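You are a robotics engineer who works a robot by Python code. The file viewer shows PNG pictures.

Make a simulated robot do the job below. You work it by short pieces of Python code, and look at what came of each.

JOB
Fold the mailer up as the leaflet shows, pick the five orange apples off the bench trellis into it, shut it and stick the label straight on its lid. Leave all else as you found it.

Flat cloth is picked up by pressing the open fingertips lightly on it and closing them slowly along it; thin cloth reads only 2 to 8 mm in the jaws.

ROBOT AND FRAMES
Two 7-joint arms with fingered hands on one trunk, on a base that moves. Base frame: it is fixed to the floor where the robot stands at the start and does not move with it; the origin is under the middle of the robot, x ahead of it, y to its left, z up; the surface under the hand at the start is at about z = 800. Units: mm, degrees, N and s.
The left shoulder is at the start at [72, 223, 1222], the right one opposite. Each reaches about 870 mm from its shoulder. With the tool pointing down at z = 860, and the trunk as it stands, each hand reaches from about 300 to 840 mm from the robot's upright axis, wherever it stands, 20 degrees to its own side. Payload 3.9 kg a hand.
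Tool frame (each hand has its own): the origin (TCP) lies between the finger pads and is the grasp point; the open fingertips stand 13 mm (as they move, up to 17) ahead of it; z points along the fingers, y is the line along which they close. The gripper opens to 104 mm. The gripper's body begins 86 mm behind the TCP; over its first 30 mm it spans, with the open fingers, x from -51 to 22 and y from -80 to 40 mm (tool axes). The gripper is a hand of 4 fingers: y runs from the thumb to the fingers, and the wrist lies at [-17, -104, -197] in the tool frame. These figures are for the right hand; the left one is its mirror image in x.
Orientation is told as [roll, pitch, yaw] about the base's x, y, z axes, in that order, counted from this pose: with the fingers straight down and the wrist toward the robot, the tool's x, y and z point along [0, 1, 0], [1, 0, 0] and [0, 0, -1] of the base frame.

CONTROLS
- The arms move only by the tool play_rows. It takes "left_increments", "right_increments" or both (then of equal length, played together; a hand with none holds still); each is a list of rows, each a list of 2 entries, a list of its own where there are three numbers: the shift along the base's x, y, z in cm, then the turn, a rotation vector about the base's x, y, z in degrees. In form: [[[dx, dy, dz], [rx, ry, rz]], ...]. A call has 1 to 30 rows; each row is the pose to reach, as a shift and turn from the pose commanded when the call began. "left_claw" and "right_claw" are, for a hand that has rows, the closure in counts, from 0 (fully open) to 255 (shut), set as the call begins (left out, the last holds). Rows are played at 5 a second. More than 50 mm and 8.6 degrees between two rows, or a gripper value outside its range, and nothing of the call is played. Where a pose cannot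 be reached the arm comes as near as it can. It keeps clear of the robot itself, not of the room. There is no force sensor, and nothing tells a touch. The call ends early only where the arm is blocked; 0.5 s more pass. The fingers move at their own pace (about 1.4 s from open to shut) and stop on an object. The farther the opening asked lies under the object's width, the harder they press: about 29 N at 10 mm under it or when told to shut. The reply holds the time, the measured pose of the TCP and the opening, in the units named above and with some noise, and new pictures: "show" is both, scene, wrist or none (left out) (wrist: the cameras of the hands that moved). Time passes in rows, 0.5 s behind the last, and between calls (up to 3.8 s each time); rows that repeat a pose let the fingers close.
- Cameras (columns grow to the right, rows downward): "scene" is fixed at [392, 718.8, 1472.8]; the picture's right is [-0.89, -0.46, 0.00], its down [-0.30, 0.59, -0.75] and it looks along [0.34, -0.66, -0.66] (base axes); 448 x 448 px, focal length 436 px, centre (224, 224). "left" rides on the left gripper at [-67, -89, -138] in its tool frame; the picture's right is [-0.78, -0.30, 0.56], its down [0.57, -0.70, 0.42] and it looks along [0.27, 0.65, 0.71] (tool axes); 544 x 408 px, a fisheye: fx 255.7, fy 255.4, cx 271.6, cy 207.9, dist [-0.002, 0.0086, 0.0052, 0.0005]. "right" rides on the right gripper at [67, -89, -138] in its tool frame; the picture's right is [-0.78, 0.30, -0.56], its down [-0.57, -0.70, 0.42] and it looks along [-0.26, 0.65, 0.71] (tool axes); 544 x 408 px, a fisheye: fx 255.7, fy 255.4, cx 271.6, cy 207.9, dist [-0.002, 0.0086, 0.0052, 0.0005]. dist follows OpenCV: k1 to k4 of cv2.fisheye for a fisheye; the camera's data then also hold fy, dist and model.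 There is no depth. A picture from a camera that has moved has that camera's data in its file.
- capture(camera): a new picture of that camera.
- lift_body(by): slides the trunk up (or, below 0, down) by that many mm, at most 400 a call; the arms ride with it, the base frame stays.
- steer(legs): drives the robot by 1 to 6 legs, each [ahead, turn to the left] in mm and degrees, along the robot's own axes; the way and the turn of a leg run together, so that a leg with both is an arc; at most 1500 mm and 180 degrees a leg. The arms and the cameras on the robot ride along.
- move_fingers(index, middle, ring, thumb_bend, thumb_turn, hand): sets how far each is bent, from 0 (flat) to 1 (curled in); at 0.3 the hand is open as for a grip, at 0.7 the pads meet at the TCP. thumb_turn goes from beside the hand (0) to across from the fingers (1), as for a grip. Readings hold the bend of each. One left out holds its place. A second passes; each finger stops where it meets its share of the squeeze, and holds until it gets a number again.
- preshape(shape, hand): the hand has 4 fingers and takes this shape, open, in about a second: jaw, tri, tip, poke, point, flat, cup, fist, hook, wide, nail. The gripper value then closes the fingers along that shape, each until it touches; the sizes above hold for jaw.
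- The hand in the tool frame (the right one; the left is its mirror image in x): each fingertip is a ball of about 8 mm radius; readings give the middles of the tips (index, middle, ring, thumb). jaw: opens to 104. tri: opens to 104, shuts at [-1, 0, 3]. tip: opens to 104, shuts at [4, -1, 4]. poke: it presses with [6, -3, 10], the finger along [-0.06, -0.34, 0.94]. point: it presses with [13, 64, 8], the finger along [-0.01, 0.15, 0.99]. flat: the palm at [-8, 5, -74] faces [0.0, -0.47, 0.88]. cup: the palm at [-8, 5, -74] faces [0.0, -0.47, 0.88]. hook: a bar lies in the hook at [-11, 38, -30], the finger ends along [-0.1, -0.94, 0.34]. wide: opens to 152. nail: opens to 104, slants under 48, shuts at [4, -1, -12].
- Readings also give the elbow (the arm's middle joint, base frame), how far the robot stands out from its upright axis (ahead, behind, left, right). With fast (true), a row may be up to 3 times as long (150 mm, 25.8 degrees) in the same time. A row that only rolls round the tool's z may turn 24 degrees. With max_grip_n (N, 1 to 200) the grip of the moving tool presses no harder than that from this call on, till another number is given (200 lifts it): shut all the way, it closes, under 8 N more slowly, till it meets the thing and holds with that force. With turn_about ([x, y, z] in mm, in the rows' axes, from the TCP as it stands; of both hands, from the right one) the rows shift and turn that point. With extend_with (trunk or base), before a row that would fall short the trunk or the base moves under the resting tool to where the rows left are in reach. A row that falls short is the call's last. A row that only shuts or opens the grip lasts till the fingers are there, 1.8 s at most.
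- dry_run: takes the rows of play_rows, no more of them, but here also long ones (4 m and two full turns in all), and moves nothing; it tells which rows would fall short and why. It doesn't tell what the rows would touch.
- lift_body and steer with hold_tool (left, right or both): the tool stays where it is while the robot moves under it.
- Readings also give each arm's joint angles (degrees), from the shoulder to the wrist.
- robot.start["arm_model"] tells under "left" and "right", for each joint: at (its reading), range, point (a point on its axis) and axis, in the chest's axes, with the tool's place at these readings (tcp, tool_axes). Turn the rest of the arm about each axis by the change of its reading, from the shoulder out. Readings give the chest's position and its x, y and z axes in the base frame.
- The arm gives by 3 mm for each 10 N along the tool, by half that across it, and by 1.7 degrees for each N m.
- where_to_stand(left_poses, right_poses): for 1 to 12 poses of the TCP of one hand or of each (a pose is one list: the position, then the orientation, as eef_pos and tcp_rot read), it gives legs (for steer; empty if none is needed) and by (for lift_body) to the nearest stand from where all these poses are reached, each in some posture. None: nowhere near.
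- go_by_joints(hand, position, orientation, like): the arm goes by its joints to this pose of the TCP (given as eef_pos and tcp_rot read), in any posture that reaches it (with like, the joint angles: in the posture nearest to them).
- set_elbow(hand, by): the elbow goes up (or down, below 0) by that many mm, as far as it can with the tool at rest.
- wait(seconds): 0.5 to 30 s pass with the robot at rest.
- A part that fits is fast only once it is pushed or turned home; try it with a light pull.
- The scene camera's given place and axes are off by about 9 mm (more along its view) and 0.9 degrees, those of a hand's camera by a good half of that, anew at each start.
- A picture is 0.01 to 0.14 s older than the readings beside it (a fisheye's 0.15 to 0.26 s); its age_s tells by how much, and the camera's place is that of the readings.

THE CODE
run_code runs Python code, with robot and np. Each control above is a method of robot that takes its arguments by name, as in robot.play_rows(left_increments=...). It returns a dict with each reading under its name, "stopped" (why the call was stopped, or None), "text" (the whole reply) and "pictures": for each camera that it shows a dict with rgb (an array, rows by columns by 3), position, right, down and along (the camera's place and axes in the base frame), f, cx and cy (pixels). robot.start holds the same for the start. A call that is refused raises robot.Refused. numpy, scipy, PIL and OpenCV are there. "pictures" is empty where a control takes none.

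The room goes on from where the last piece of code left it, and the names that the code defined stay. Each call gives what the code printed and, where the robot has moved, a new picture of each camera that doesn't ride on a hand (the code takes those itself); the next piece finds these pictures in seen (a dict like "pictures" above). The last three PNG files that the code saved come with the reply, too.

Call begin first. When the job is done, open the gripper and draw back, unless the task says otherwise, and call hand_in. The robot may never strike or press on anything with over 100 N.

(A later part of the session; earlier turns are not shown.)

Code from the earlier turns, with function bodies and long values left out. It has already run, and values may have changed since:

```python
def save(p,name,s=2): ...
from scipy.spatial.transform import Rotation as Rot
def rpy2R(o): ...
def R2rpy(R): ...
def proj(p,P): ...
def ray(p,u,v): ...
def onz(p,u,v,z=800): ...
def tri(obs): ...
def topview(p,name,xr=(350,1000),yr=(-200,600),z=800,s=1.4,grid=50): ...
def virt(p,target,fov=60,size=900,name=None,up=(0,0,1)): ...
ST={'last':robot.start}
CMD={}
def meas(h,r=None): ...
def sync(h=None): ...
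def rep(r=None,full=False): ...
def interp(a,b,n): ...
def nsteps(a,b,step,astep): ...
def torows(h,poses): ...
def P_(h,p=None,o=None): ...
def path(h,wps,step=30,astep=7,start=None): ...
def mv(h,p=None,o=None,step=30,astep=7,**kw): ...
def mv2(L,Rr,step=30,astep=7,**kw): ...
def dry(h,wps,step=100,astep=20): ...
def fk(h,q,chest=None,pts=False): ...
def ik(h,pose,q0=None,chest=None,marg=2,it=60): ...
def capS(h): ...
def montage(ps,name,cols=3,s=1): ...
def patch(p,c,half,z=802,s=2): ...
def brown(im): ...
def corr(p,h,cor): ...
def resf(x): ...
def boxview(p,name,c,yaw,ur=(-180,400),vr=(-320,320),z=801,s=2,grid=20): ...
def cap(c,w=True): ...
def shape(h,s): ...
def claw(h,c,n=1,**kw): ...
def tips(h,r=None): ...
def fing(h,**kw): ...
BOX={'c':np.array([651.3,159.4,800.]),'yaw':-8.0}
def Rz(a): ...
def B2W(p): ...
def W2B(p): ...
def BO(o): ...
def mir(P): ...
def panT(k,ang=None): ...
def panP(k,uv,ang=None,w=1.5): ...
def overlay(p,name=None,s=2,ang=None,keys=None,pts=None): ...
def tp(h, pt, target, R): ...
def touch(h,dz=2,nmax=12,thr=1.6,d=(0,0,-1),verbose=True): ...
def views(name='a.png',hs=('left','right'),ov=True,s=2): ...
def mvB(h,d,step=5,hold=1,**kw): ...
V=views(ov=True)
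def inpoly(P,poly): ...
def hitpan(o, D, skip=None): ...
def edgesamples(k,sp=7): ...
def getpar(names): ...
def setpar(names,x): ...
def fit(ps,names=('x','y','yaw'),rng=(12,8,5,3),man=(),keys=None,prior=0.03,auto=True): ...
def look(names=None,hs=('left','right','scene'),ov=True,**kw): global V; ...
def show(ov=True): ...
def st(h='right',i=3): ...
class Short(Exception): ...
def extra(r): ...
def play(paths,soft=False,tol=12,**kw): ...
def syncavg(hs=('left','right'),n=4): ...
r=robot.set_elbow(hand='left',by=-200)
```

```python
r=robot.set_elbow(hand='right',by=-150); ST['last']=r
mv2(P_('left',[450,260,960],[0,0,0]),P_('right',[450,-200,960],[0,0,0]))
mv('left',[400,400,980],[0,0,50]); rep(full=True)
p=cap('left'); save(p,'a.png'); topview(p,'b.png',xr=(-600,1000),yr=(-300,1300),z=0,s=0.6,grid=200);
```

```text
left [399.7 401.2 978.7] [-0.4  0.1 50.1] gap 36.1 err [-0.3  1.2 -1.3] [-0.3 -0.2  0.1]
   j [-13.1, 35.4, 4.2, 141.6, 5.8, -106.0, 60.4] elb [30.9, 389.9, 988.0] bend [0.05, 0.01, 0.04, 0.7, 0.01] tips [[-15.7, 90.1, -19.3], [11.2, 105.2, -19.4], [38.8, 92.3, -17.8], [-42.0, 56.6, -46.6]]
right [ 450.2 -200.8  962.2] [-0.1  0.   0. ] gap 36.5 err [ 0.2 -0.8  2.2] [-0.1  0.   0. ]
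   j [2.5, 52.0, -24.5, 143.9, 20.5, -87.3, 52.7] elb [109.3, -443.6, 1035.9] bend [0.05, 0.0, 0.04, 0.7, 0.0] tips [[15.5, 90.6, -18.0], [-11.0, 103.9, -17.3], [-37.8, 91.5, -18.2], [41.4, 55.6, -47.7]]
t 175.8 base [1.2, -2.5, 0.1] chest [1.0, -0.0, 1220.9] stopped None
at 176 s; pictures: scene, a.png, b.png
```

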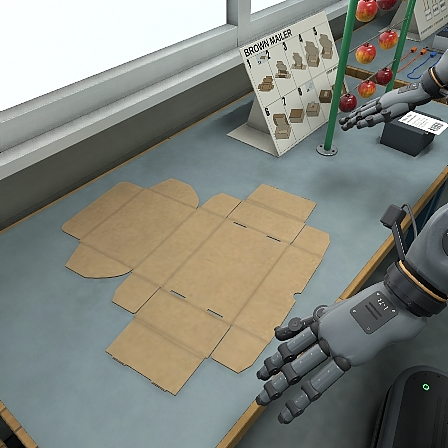

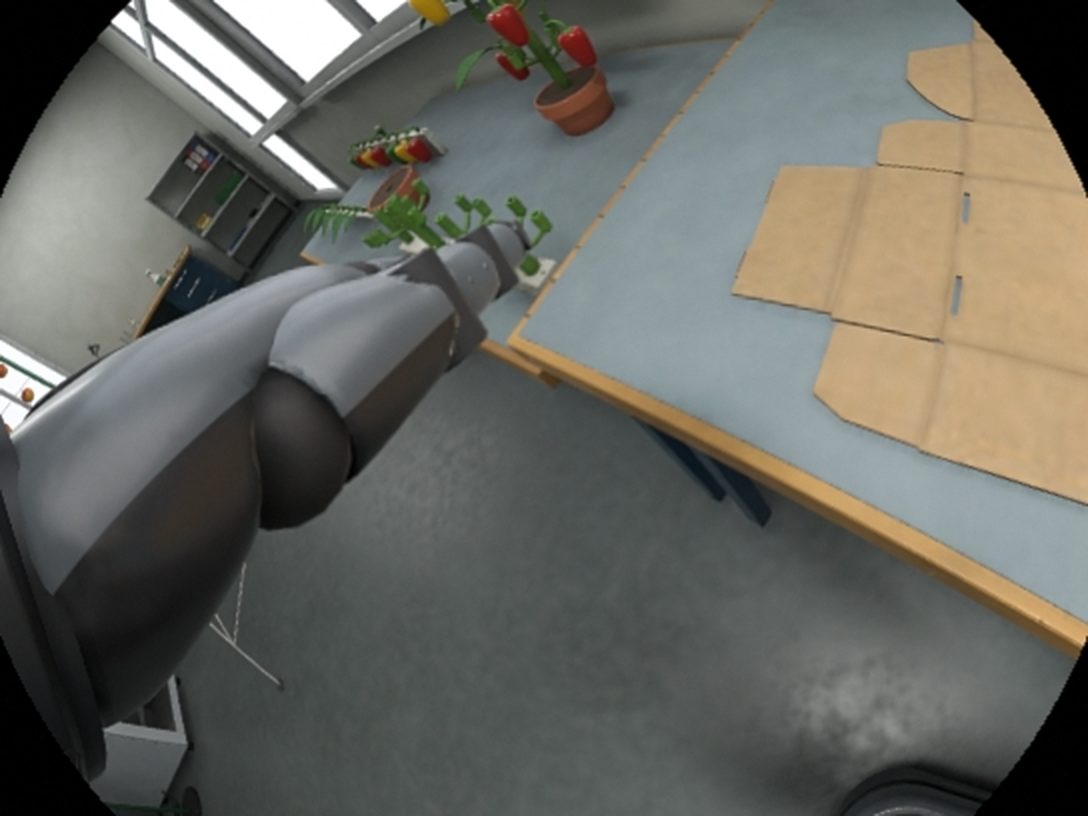

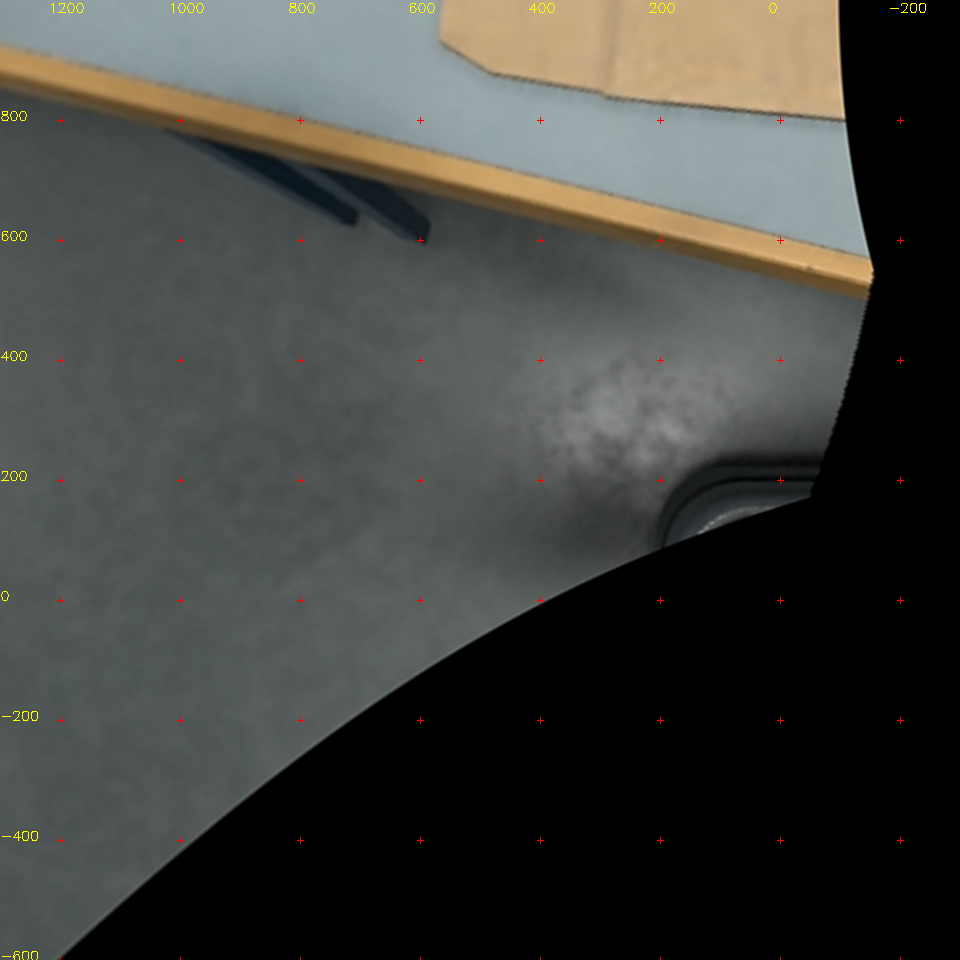

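```python
shape('left','jaw');shape('right','jaw')
mv('left',[440,240,970],[0,0,0])
def steer(legs,**kw):
    r=robot.steer(legs=legs,**kw); ST['last']=r; print(extra(r),r['stopped'],r['robot x, y, heading']); syncavg(n=2)
steer([[0,84.5],[270,0],[0,-98.5]]); rep(full=True)
look(['x','y','yaw'])
```

```text
[] None [30.6, 266.0, -15.1]
left [516.  385.3 969. ] [ -0.1   0.  -15.2] gap 104.0 err [ 0.  -0.1  0. ] [0. 0. 0.]
   j [-5.2, 21.2, -9.8, 143.3, 9.9, -97.3, 21.8] elb [179.4, 563.2, 950.6] bend [0.3, 0.3, 0.3, 0.29, 0.97] tips [[-12.2, 59.0, 3.7], [11.3, 60.3, 3.9], [35.5, 58.8, -0.7], [-0.1, -60.0, 0.9]]
right [409.3 -42.2 961.7] [  0.    0.1 -15.4] gap 97.5 err [0. 0. 0.] [-0. -0. -0.]
   j [2.3, 50.8, -24.3, 143.7, 20.0, -87.8, 51.8] elb [16.0, -181.2, 1031.8] bend [0.3, 0.3, 0.3, 0.29, 0.98] tips [[11.9, 58.4, 2.6], [-11.0, 59.6, 3.8], [-34.8, 59.8, 1.0], [0.8, -60.3, 0.4]]
t 191.3 base [30.5, 266.0, -15.1] chest [28.6, 268.0, 1222.1] stopped None
fit {'x': 663.6, 'y': 160.7, 'yaw': -5.5} med res 0.49 {'F': 61, 'LID': 4, 'T': 129, 'FL': 36, 'BL': 50, 'IL': 80, 'WL': 85, 'FR': 45, 'BR': 51, 'IR': 116, 'WR': 84}
at 192 s; pictures: scene, left.png, right.png, scene.png
```

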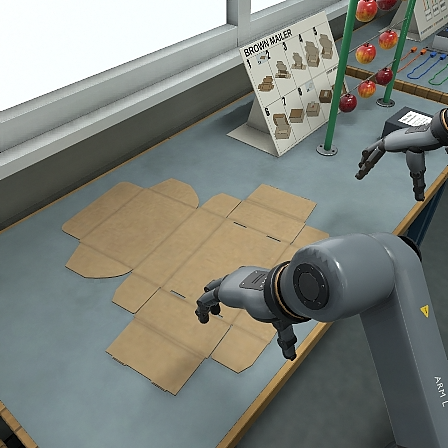

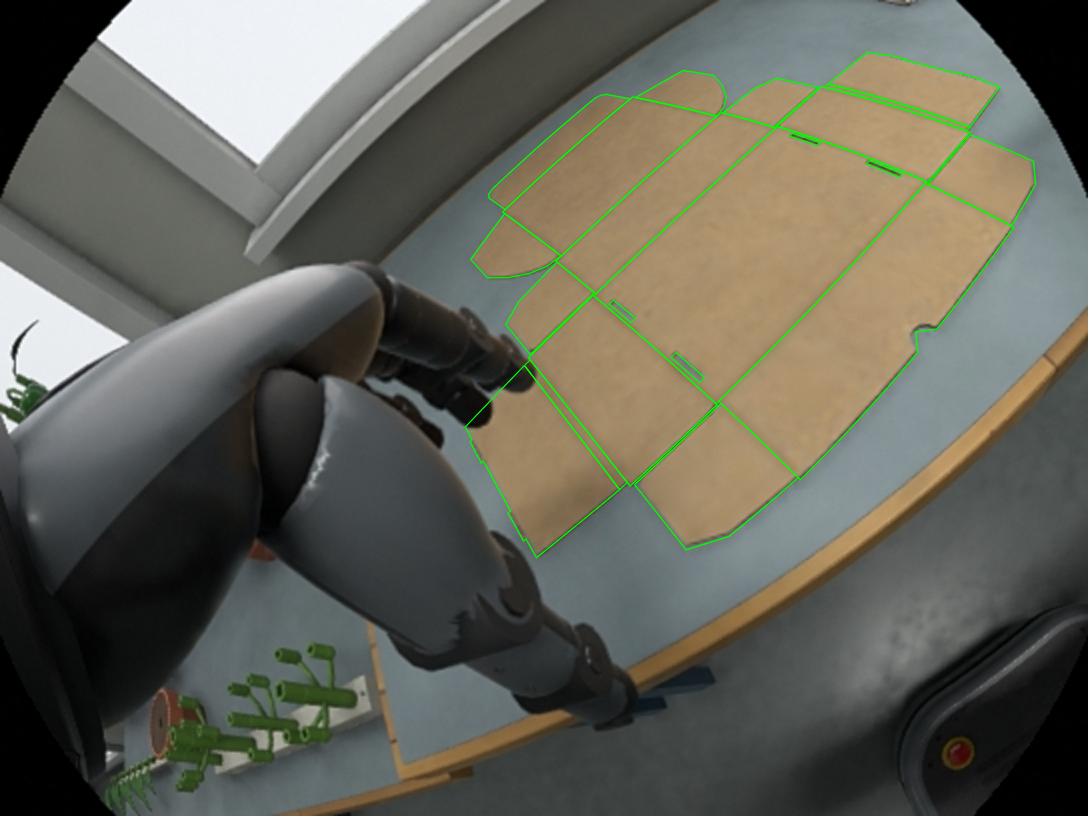

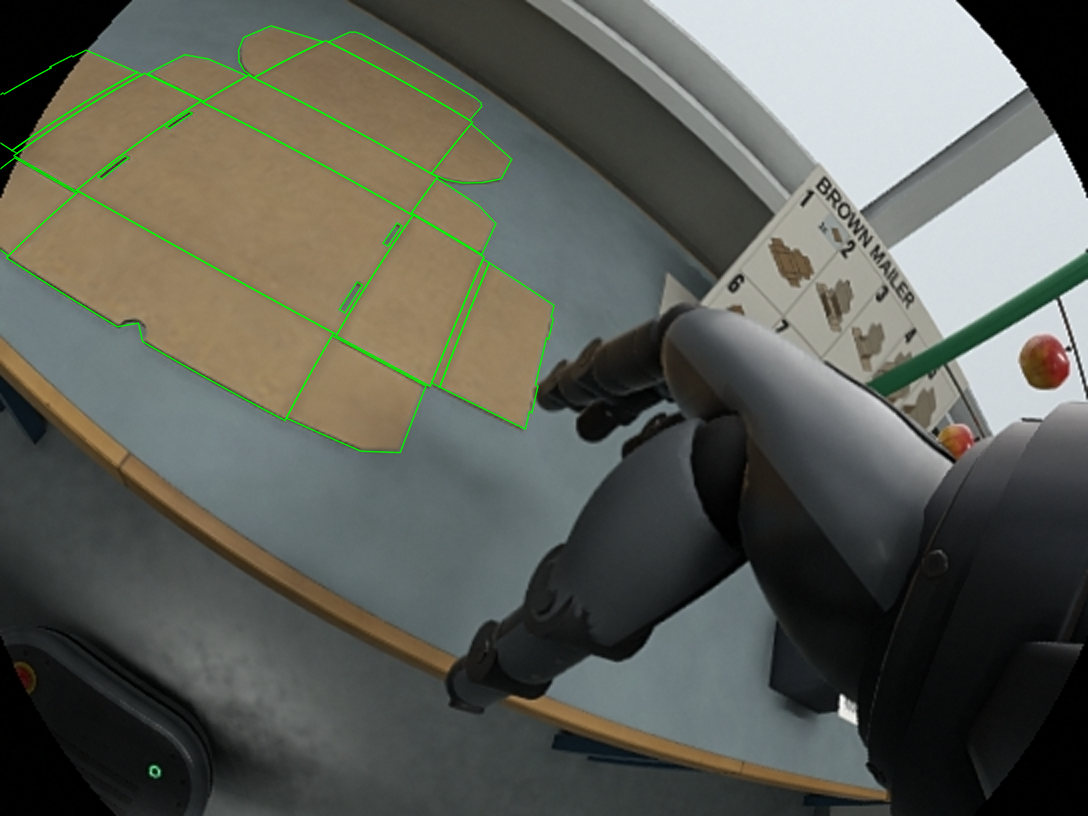

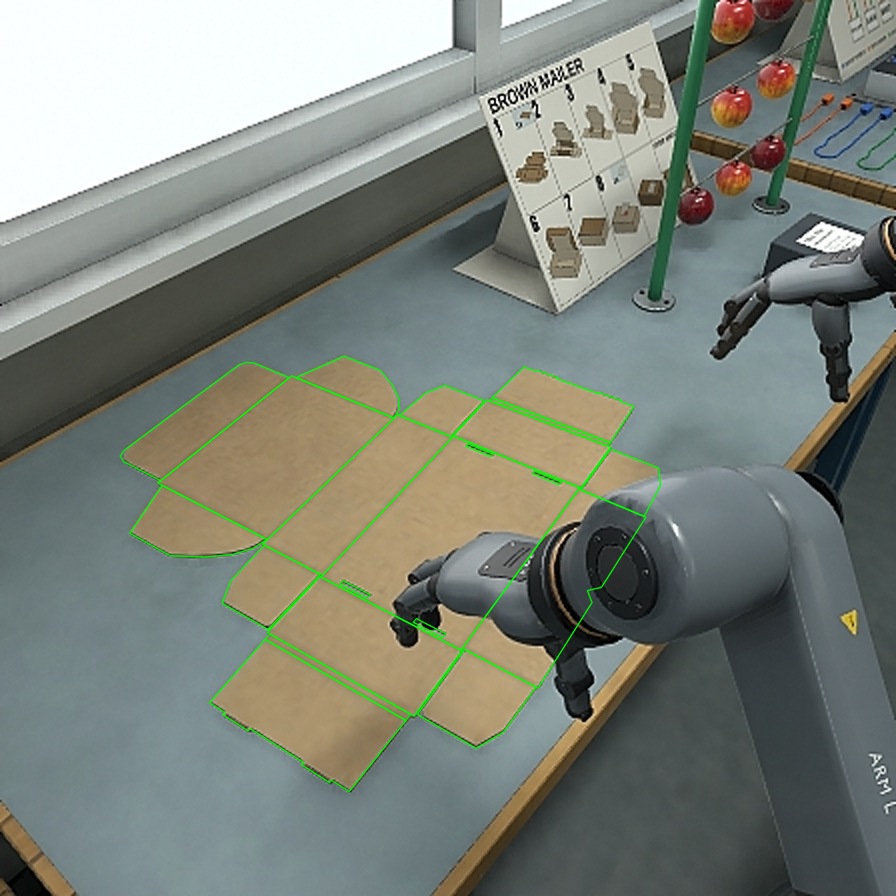

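```python
for h in ['left','right']:
    shape(h,'flat'); fing(h,index=0.04,ring=0.04)
PAD=np.array([0,96,-19+8.])
def sg(h): return 1 if h=='left' else -1
def padpose(h,b,o=(0,0,0)): return tp(h,[PAD[0]+sg(h)*11,PAD[1],PAD[2]],B2W(b),BO(o))
mv2(padpose('left',[50,140,60]),padpose('right',[50,-140,60]))
mv2(padpose('left',[50,140,10]),padpose('right',[50,-140,10]),step=20)
for z in [6,3,0,-2,-4,-6]:
    mv2(padpose('left',[50,140,z]),padpose('right',[50,-140,z]))
    print(z,[(np.round(meas(h)[0]-CMD[h][0],1),np.round(tips(h)[:3,2],1),ST['last'][h+'_bend'][:3]) for h in ['left','right']])
```

```text
6 [(array([ 0.5, -0.5, -0.2]), array([814.8, 814.3, 813.9]), [0.03, 0.0, 0.04]), (array([ 1.1, -2.3, -0.2]), array([814.6, 813.7, 813.9]), [0.04, 0.0, 0.04])]
3 [(array([-0.4, -1.2,  1. ]), array([813. , 812.5, 812.1]), [0.03, 0.0, 0.04]), (array([ 2.1, -1.2, -1. ]), array([810.6, 809.7, 809.9]), [0.04, 0.0, 0.04])]
0 [(array([ 1.3, -0.4,  3.2]), array([812.5, 812. , 811.7]), [0.03, 0.0, 0.04]), (array([ 1.6, -1.1,  1.5]), array([810.9, 810.1, 810.1]), [0.03, 0.0, 0.03])]
-2 [(array([0.6, 1.2, 1.3]), array([808.8, 809.1, 809.1]), [0.03, 0.0, 0.04]), (array([ 0.8, -1.9,  1.8]), array([809.5, 809.7, 810.1]), [0.03, 0.0, 0.03])]
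-4 [(array([0.7, 1.3, 3.3]), array([809.6, 809.5, 807.7]), [0.04, 0.0, 0.03]), (array([ 1.4, -0.5,  2.9]), array([812.6, 809.9, 808.1]), [0.0, 0.0, 0.04])]
-6 [(array([0.5, 0.4, 3.9]), array([808.4, 808.1, 812.2]), [0.03, 0.0, 0.0]), (array([ 1.5, -1. ,  3.5]), array([810. , 809. , 809.3]), [0.02, 0.0, 0.04])]
at 206 s; pictures: scene
```

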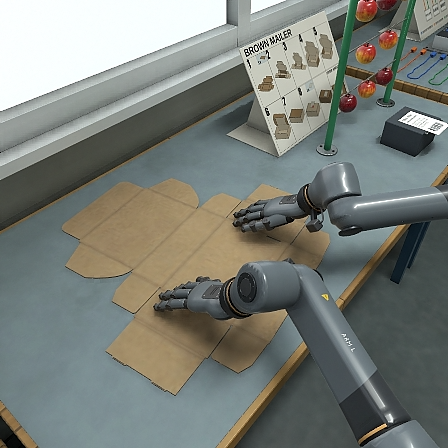

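```python
NB=np.array([np.cos(np.radians(14)),-np.sin(np.radians(14)),0]); TB=np.array([np.sin(np.radians(14)),np.cos(np.radians(14)),0]); EDGE=377.5
def slide(hs,c,yaw,step=12):
    c0=BOX['c'].copy(); y0=BOX['yaw']; c=np.array([c[0],c[1],c0[2]])
    n=max(2,int(np.ceil(max(np.linalg.norm(c-c0)/step,abs(yaw-y0)/2.5)))); P={h:[] for h in hs}
    for i in list(range(1,n+1))+[n]:
        f=i/n; Rr=Rz((yaw-y0)*f)
        for h in hs: P[h].append((c0+(c-c0)*f+Rr@(CMD[h][0]-c0),Rr@CMD[h][1]))
    play(P); BOX['c']=c; BOX['yaw']=yaw
slide(['left','right'],(EDGE+108)*NB+270*TB,-14)
look(['x','y','yaw'],rng=(20,12,8,5,3)); rep(); print(BOX,BOX['c']@NB-EDGE)
```

```text
fit {'x': 662.8, 'y': 160.5, 'yaw': -5.6} med res 0.38 {'F': 75, 'LID': 5, 'T': 104, 'FL': 27, 'BL': 18, 'IL': 49, 'WL': 51, 'WR': 58, 'BR': 33, 'IR': 53}
left [526.1 281.3 788.6] [  0.   -1.2 -13.8] gap 36.9 err [3.1 0.5 5.6] [-0.3 -1.2  0.2]
right [462.3  29.8 786. ] [  0.1  -1.3 -13.8] gap 36.1 err [ 1.7 -0.7  3. ] [-0.2 -1.3  0.2]
t 209.9 base [30.5, 266.0, -15.1] chest [26.9, 268.3, 1222.3] stopped None
{'c': array([662.8, 160.5, 800. ]), 'yaw': -5.596112371597678} 226.78546721196778
at 210 s; pictures: scene, left.png, right.png, scene.png
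```

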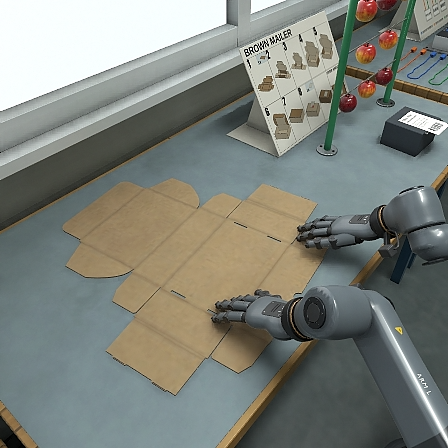

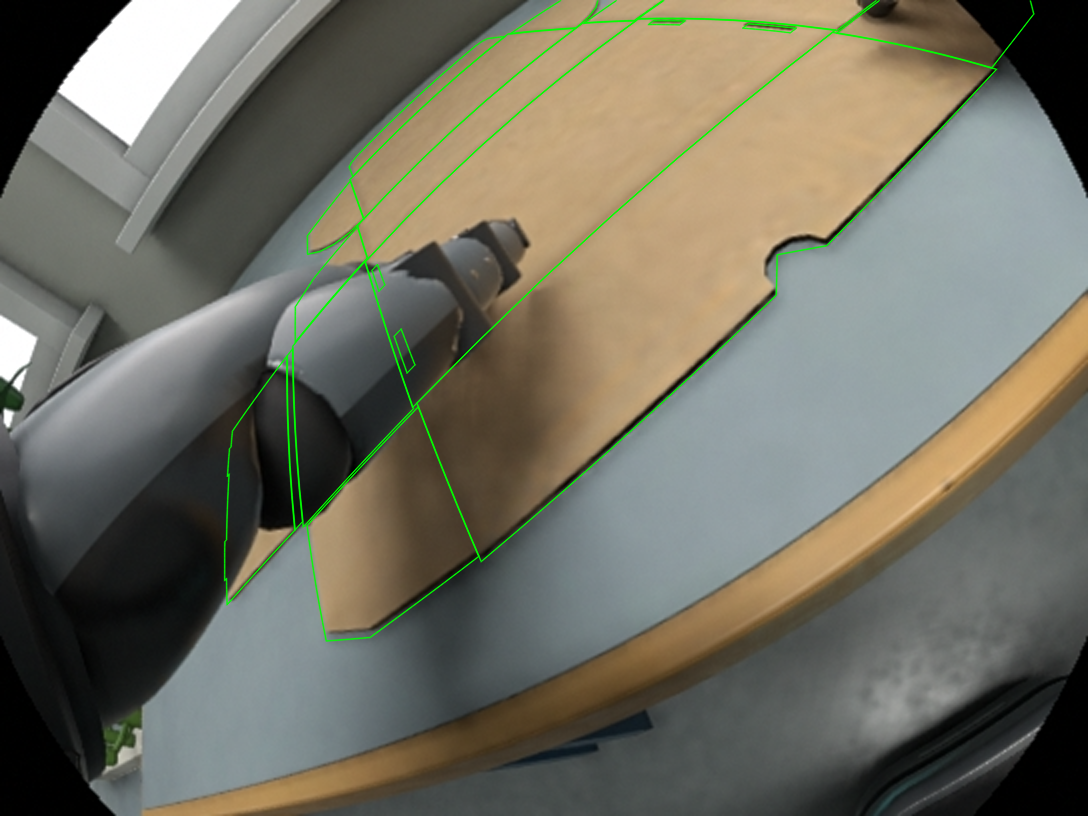

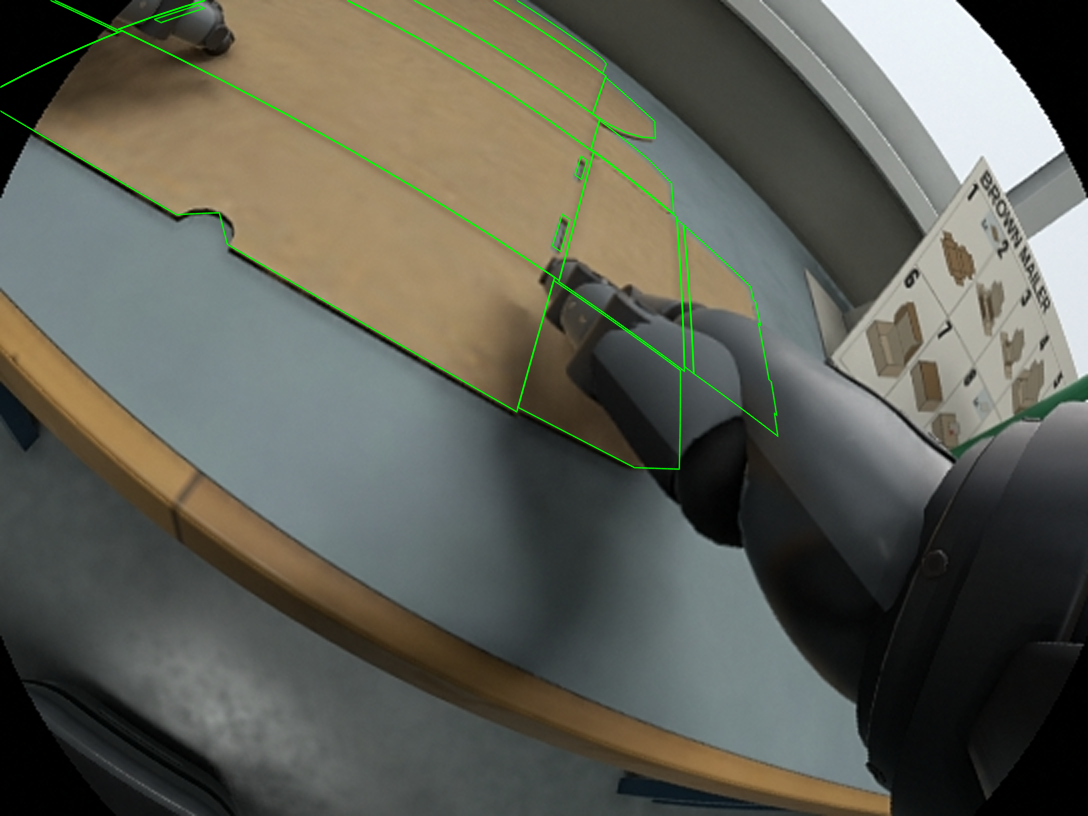

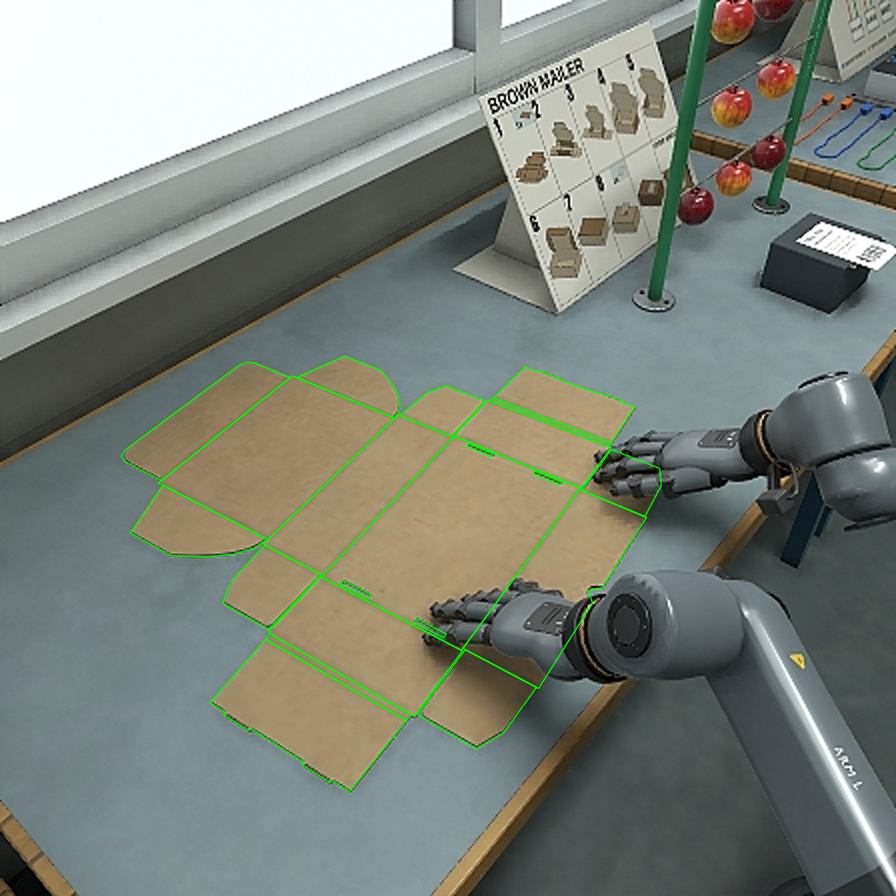

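```python
mv2(P_('left',CMD['left'][0]+[0,0,70]),P_('right',CMD['right'][0]+[0,0,70]))
for h in ['left','right']:
    r=fing(h,index=0.42,middle=0.42,ring=0.42); print(r[h+'_fingertips'])
def fpose(h,b,o=(0,0,0),pt=(0,44,13)): return tp(h,pt,B2W(b),BO(o))
mv2(fpose('left',[100,248,50]),fpose('right',[100,-248,50]))
mv2(fpose('left',[100,248,4]),fpose('right',[100,-248,4]),step=15)
for h in ['left','right']: touch(h,dz=1.5,thr=1.2)
look(None)
```

```text
[[-11.0, 48.7, 4.2], [10.8, 61.7, 6.4], [33.5, 51.5, 2.1], [-42.0, 56.0, -46.7]]
[[11.5, 48.9, 4.1], [-10.4, 62.6, 7.9], [-34.3, 52.4, 1.3], [40.9, 55.6, -47.6]]
[742.7 401.9 815.5] [744.  401.8 816.5] -0.3 [812.6 812.3 816.4 863.1]
[742.7 401.9 814. ] [743.7 402.5 816.1] 0.8 [812.2 811.9 816.  862.7]
[742.7 401.9 812.5] [744.3 401.4 813.6] -0.2 [809.7 809.4 813.5 860.2]
[742.7 401.9 811. ] [743.9 401.9 813.7] 1.4 [810.2 809.9 814.  860.7]
[694.4 -91.8 815.5] [694.5 -92.2 813.3] -2.3 [809.6 809.4 812.9 861.1]
[694.4 -91.8 814. ] [696.3 -92.6 813.6] -0.5 [809.9 809.7 813.2 861.4]
[694.4 -91.8 812.5] [695.9 -92.2 812.1] -0.5 [808.4 809.2 811.8 859.9]
[694.4 -91.8 811. ] [695.8 -92.2 811.6] 0.5 [808.3 809.1 811.7 859.8]
[694.4 -91.8 809.5] [698.9 -91.6 813.6] 4.0 [810.6 809.9 814.  862.2]
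at 228 s; pictures: scene, left.png, right.png, scene.png
```

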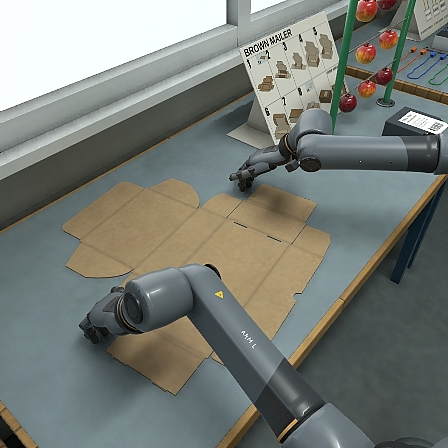

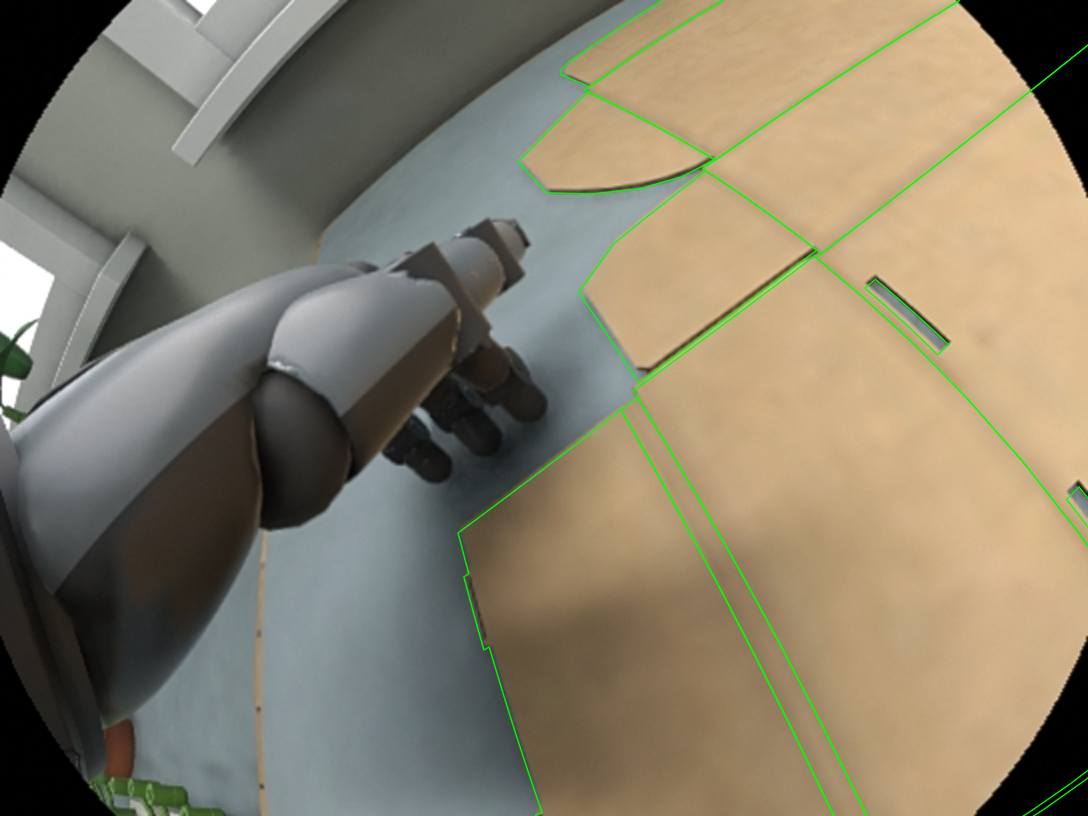

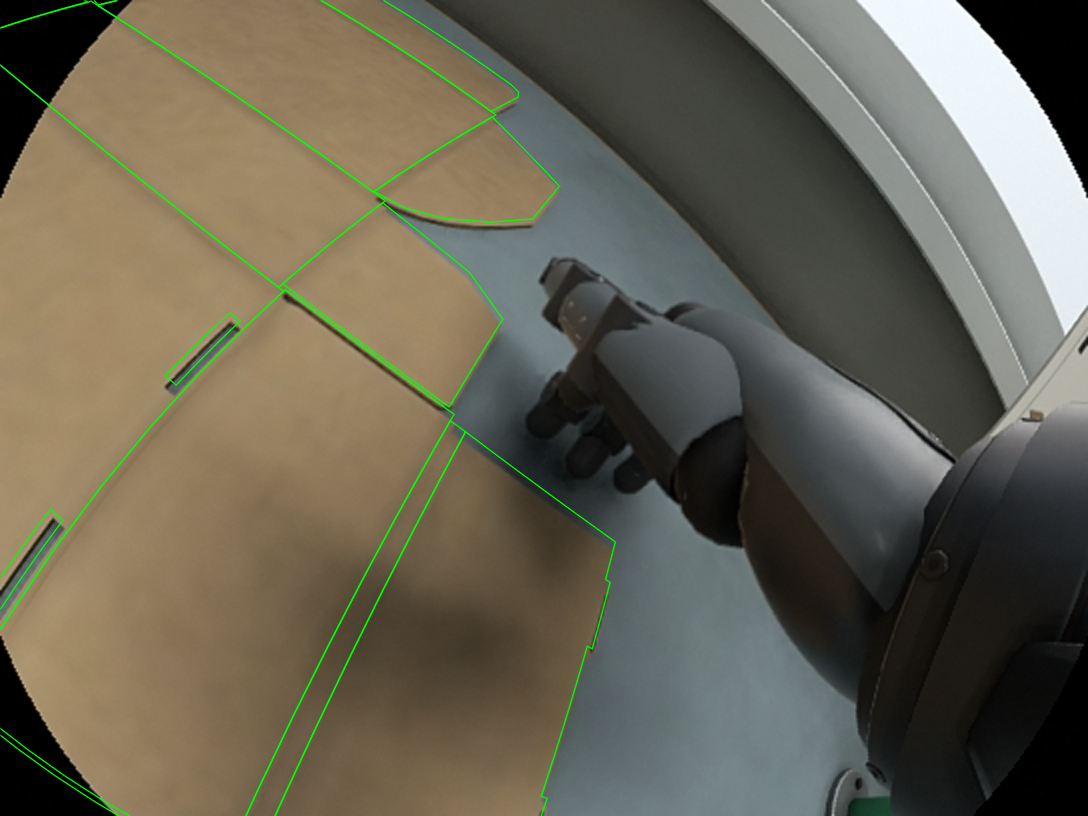

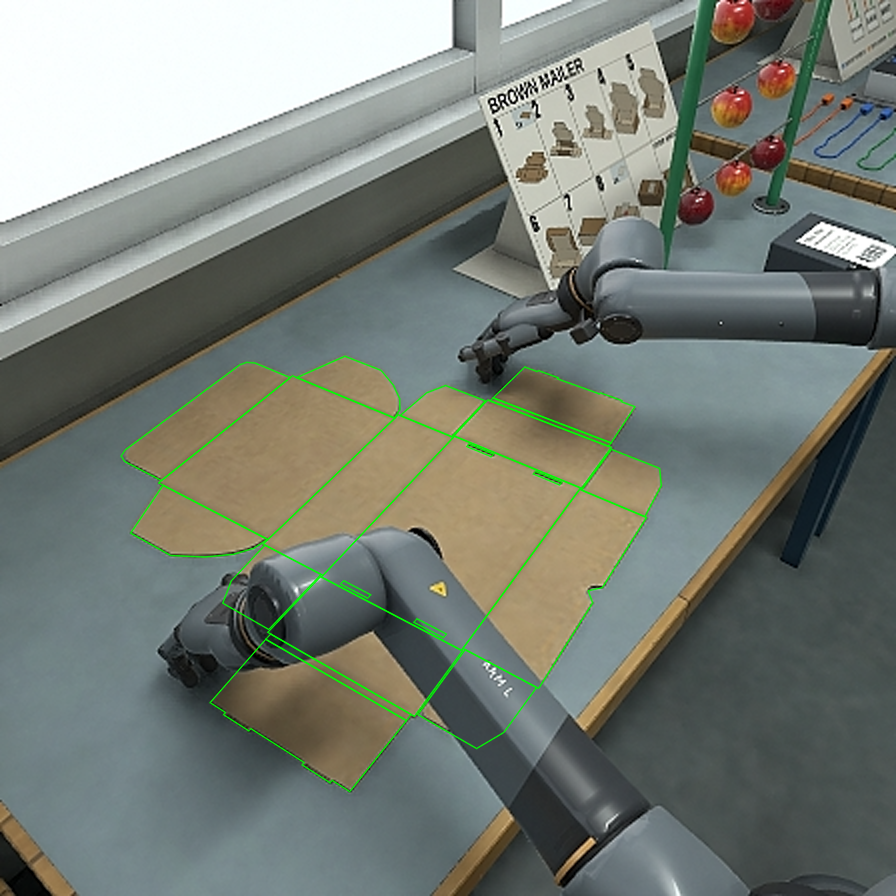

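```python
mv2(fpose('left',[82,248,-1.3]),fpose('right',[82,-248,-1.3]),step=5)
c1=(EDGE+108)*NB+BOX['c']@TB*TB-25*TB
cm=(BOX['c']+c1)/2
slide(['left','right'],cm,-10,step=8)
look(['x','y','yaw'],rng=(20,12,8,5,3)); rep(); print(cm,BOX,BOX['c']@NB-EDGE)
```

```text
fit {'x': 605.2, 'y': 163.7, 'yaw': -10.7} med res 0.49 {'T': 82, 'BL': 27, 'IL': 33, 'WL': 58, 'BR': 35, 'IR': 51, 'WR': 58, 'F': 1, 'LID': 1, 'FL': 8, 'FR': 18}
left [683.6 399.2 813.8] [-0.1 -0.5 -9.9] gap 45.8 err [ 1.  -1.2  2.1] [-0.2 -0.5  0.1]
right [597.5 -87.1 812.7] [ 0.2 -0.7 -9.9] gap 47.5 err [1. 1. 1.] [ 0.1 -0.7  0.1]
t 233.1 base [30.5, 266.0, -15.1] chest [27.4, 269.2, 1221.5] stopped None
[602.1 162.7 400. ] {'c': array([605.2, 163.7, 800. ]), 'yaw': -10.663579877063862} 170.07839428542752
at 233 s; pictures: scene, left.png, right.png, scene.png
```

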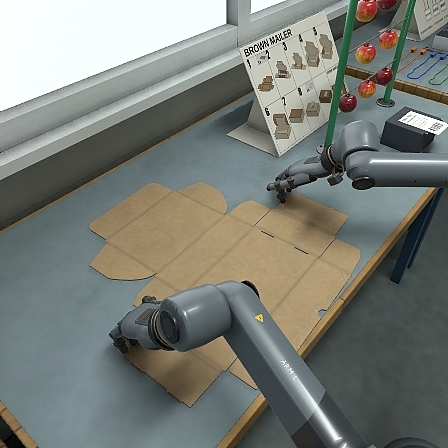

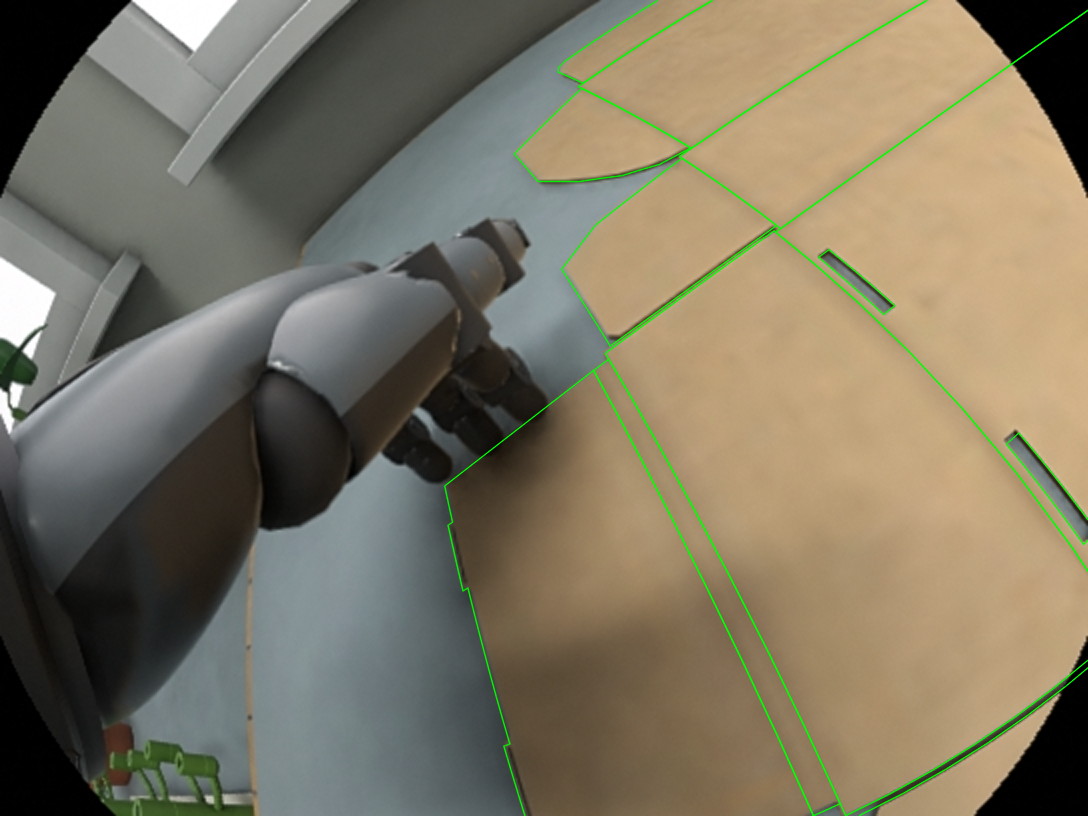

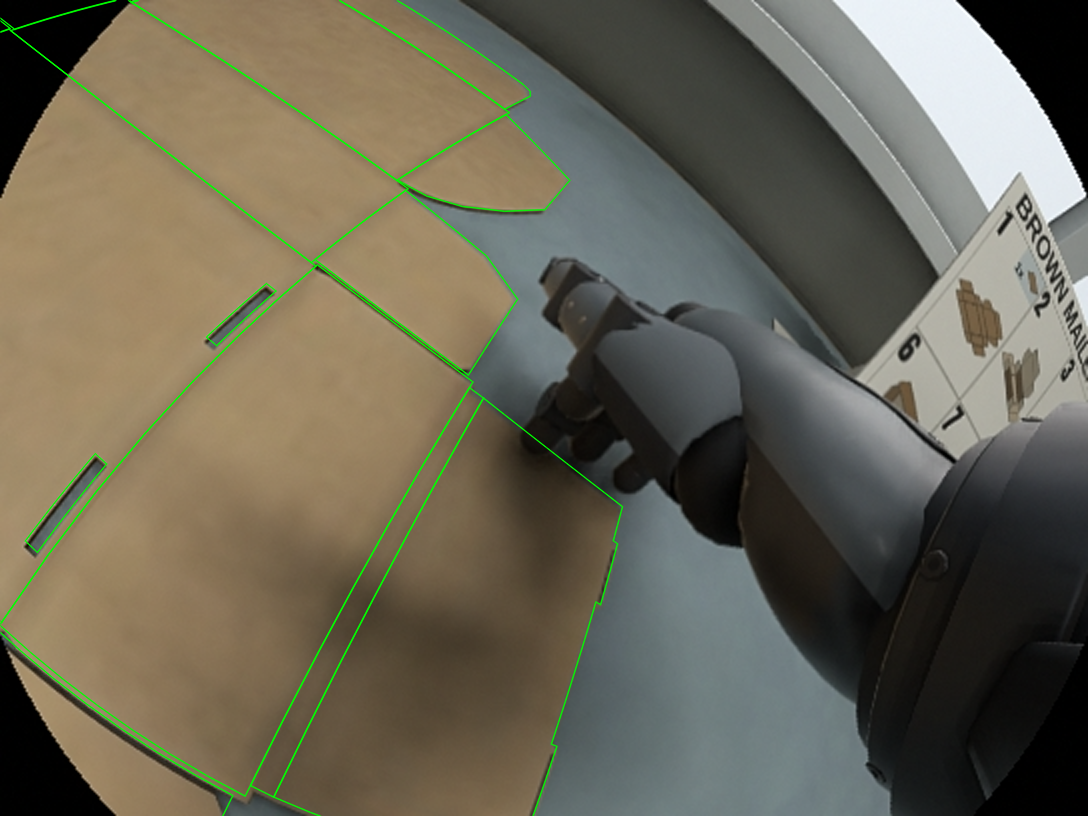

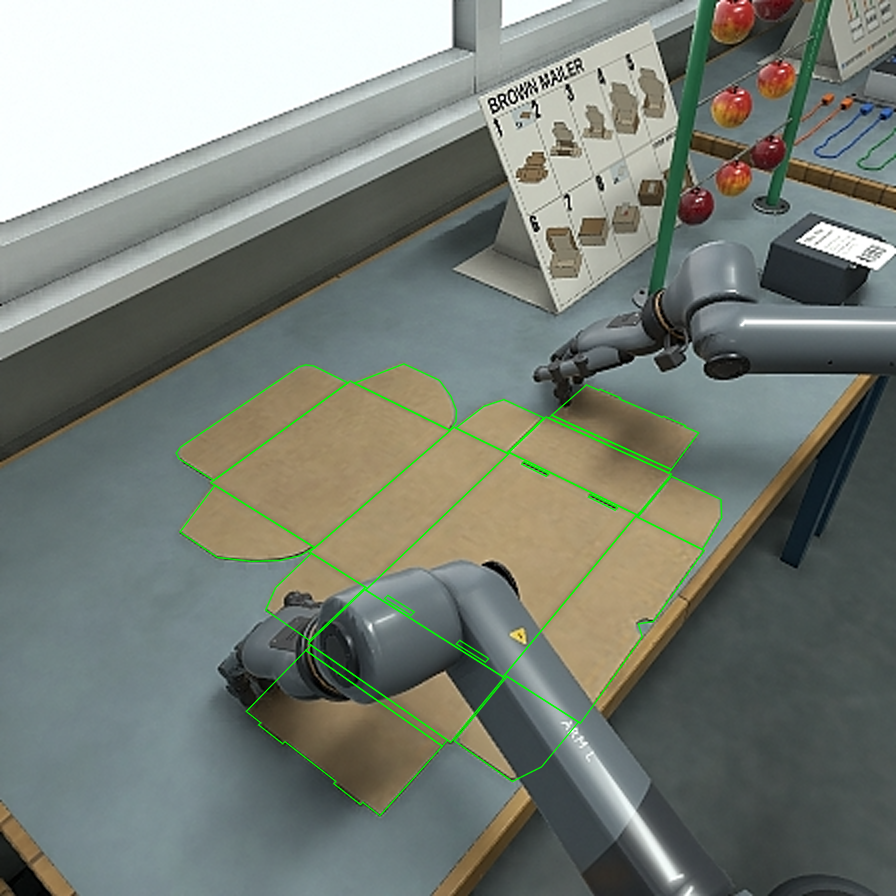

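```python
slide(['left','right'],c1,-14,step=8)
mv2(P_('left',CMD['left'][0]+NB*8+[0,0,10]),P_('right',CMD['right'][0]+NB*8+[0,0,10]))
mv2(P_('left',CMD['left'][0]+[0,0,100]),P_('right',CMD['right'][0]+[0,0,100]))
steer([[-100,1.1]])
shape('left','jaw'); shape('right','nail'); claw('right',150,2); fing('right',index=1.0); r=fing('right',index=1.0); print(r['right_fingertips'])
look(['x','y','yaw'],rng=(20,12,8,5,3)); rep(full=True); print(BOX,BOX['c']@NB-EDGE)
```

```text
[] None [-66.9, 295.2, -14.0]
[[6.8, -7.8, -54.5], [-11.2, -3.0, -45.0], [-30.3, -7.3, -54.6], [0.6, -31.0, -13.5]]
fit {'x': 547.7, 'y': 163.6, 'yaw': -13.1} med res 0.48 {'F': 23, 'LID': 4, 'T': 129, 'FL': 25, 'BL': 51, 'IL': 78, 'WL': 87, 'BR': 49, 'WR': 76, 'FR': 22, 'IR': 68}
left [541.5 430.9 923.2] [ -0.1   0.2 -12.2] gap 94.4 err [0.5 0.1 0.9] [ 0. -0.  0.]
   j [8.2, 25.4, -7.3, 116.9, 16.0, -84.3, 21.1] elb [154.4, 591.8, 965.9] bend [0.31, 0.3, 0.3, 0.35, 0.97] tips [[-11.2, 58.4, 3.7], [11.1, 59.7, 3.7], [34.9, 60.1, 1.4], [-0.4, -59.8, 1.1]]
right [436.7 -52.9 922.3] [ -0.2  -0.1 -12.1] gap 36.5 err [0.6 0.5 0.6] [ 0. -0. -0.]
   j [18.4, 46.2, -29.1, 116.9, 25.3, -76.0, 43.9] elb [10.7, -152.3, 1032.3] bend [1.0, 0.93, 0.95, 0.41, 1.0] tips [[8.0, -4.9, -57.2], [-11.2, -3.0, -45.0], [-30.3, -7.3, -54.6], [0.6, -31.0, -13.5]]
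t 248.1 base [-66.9, 295.2, -14.0] chest [-67.0, 293.8, 1222.0] stopped None
{'c': array([547.7, 163.6, 800. ]), 'yaw': -13.122093977357116} 114.38899012873179
at 248 s; pictures: scene, left.png, right.png, scene.png
```

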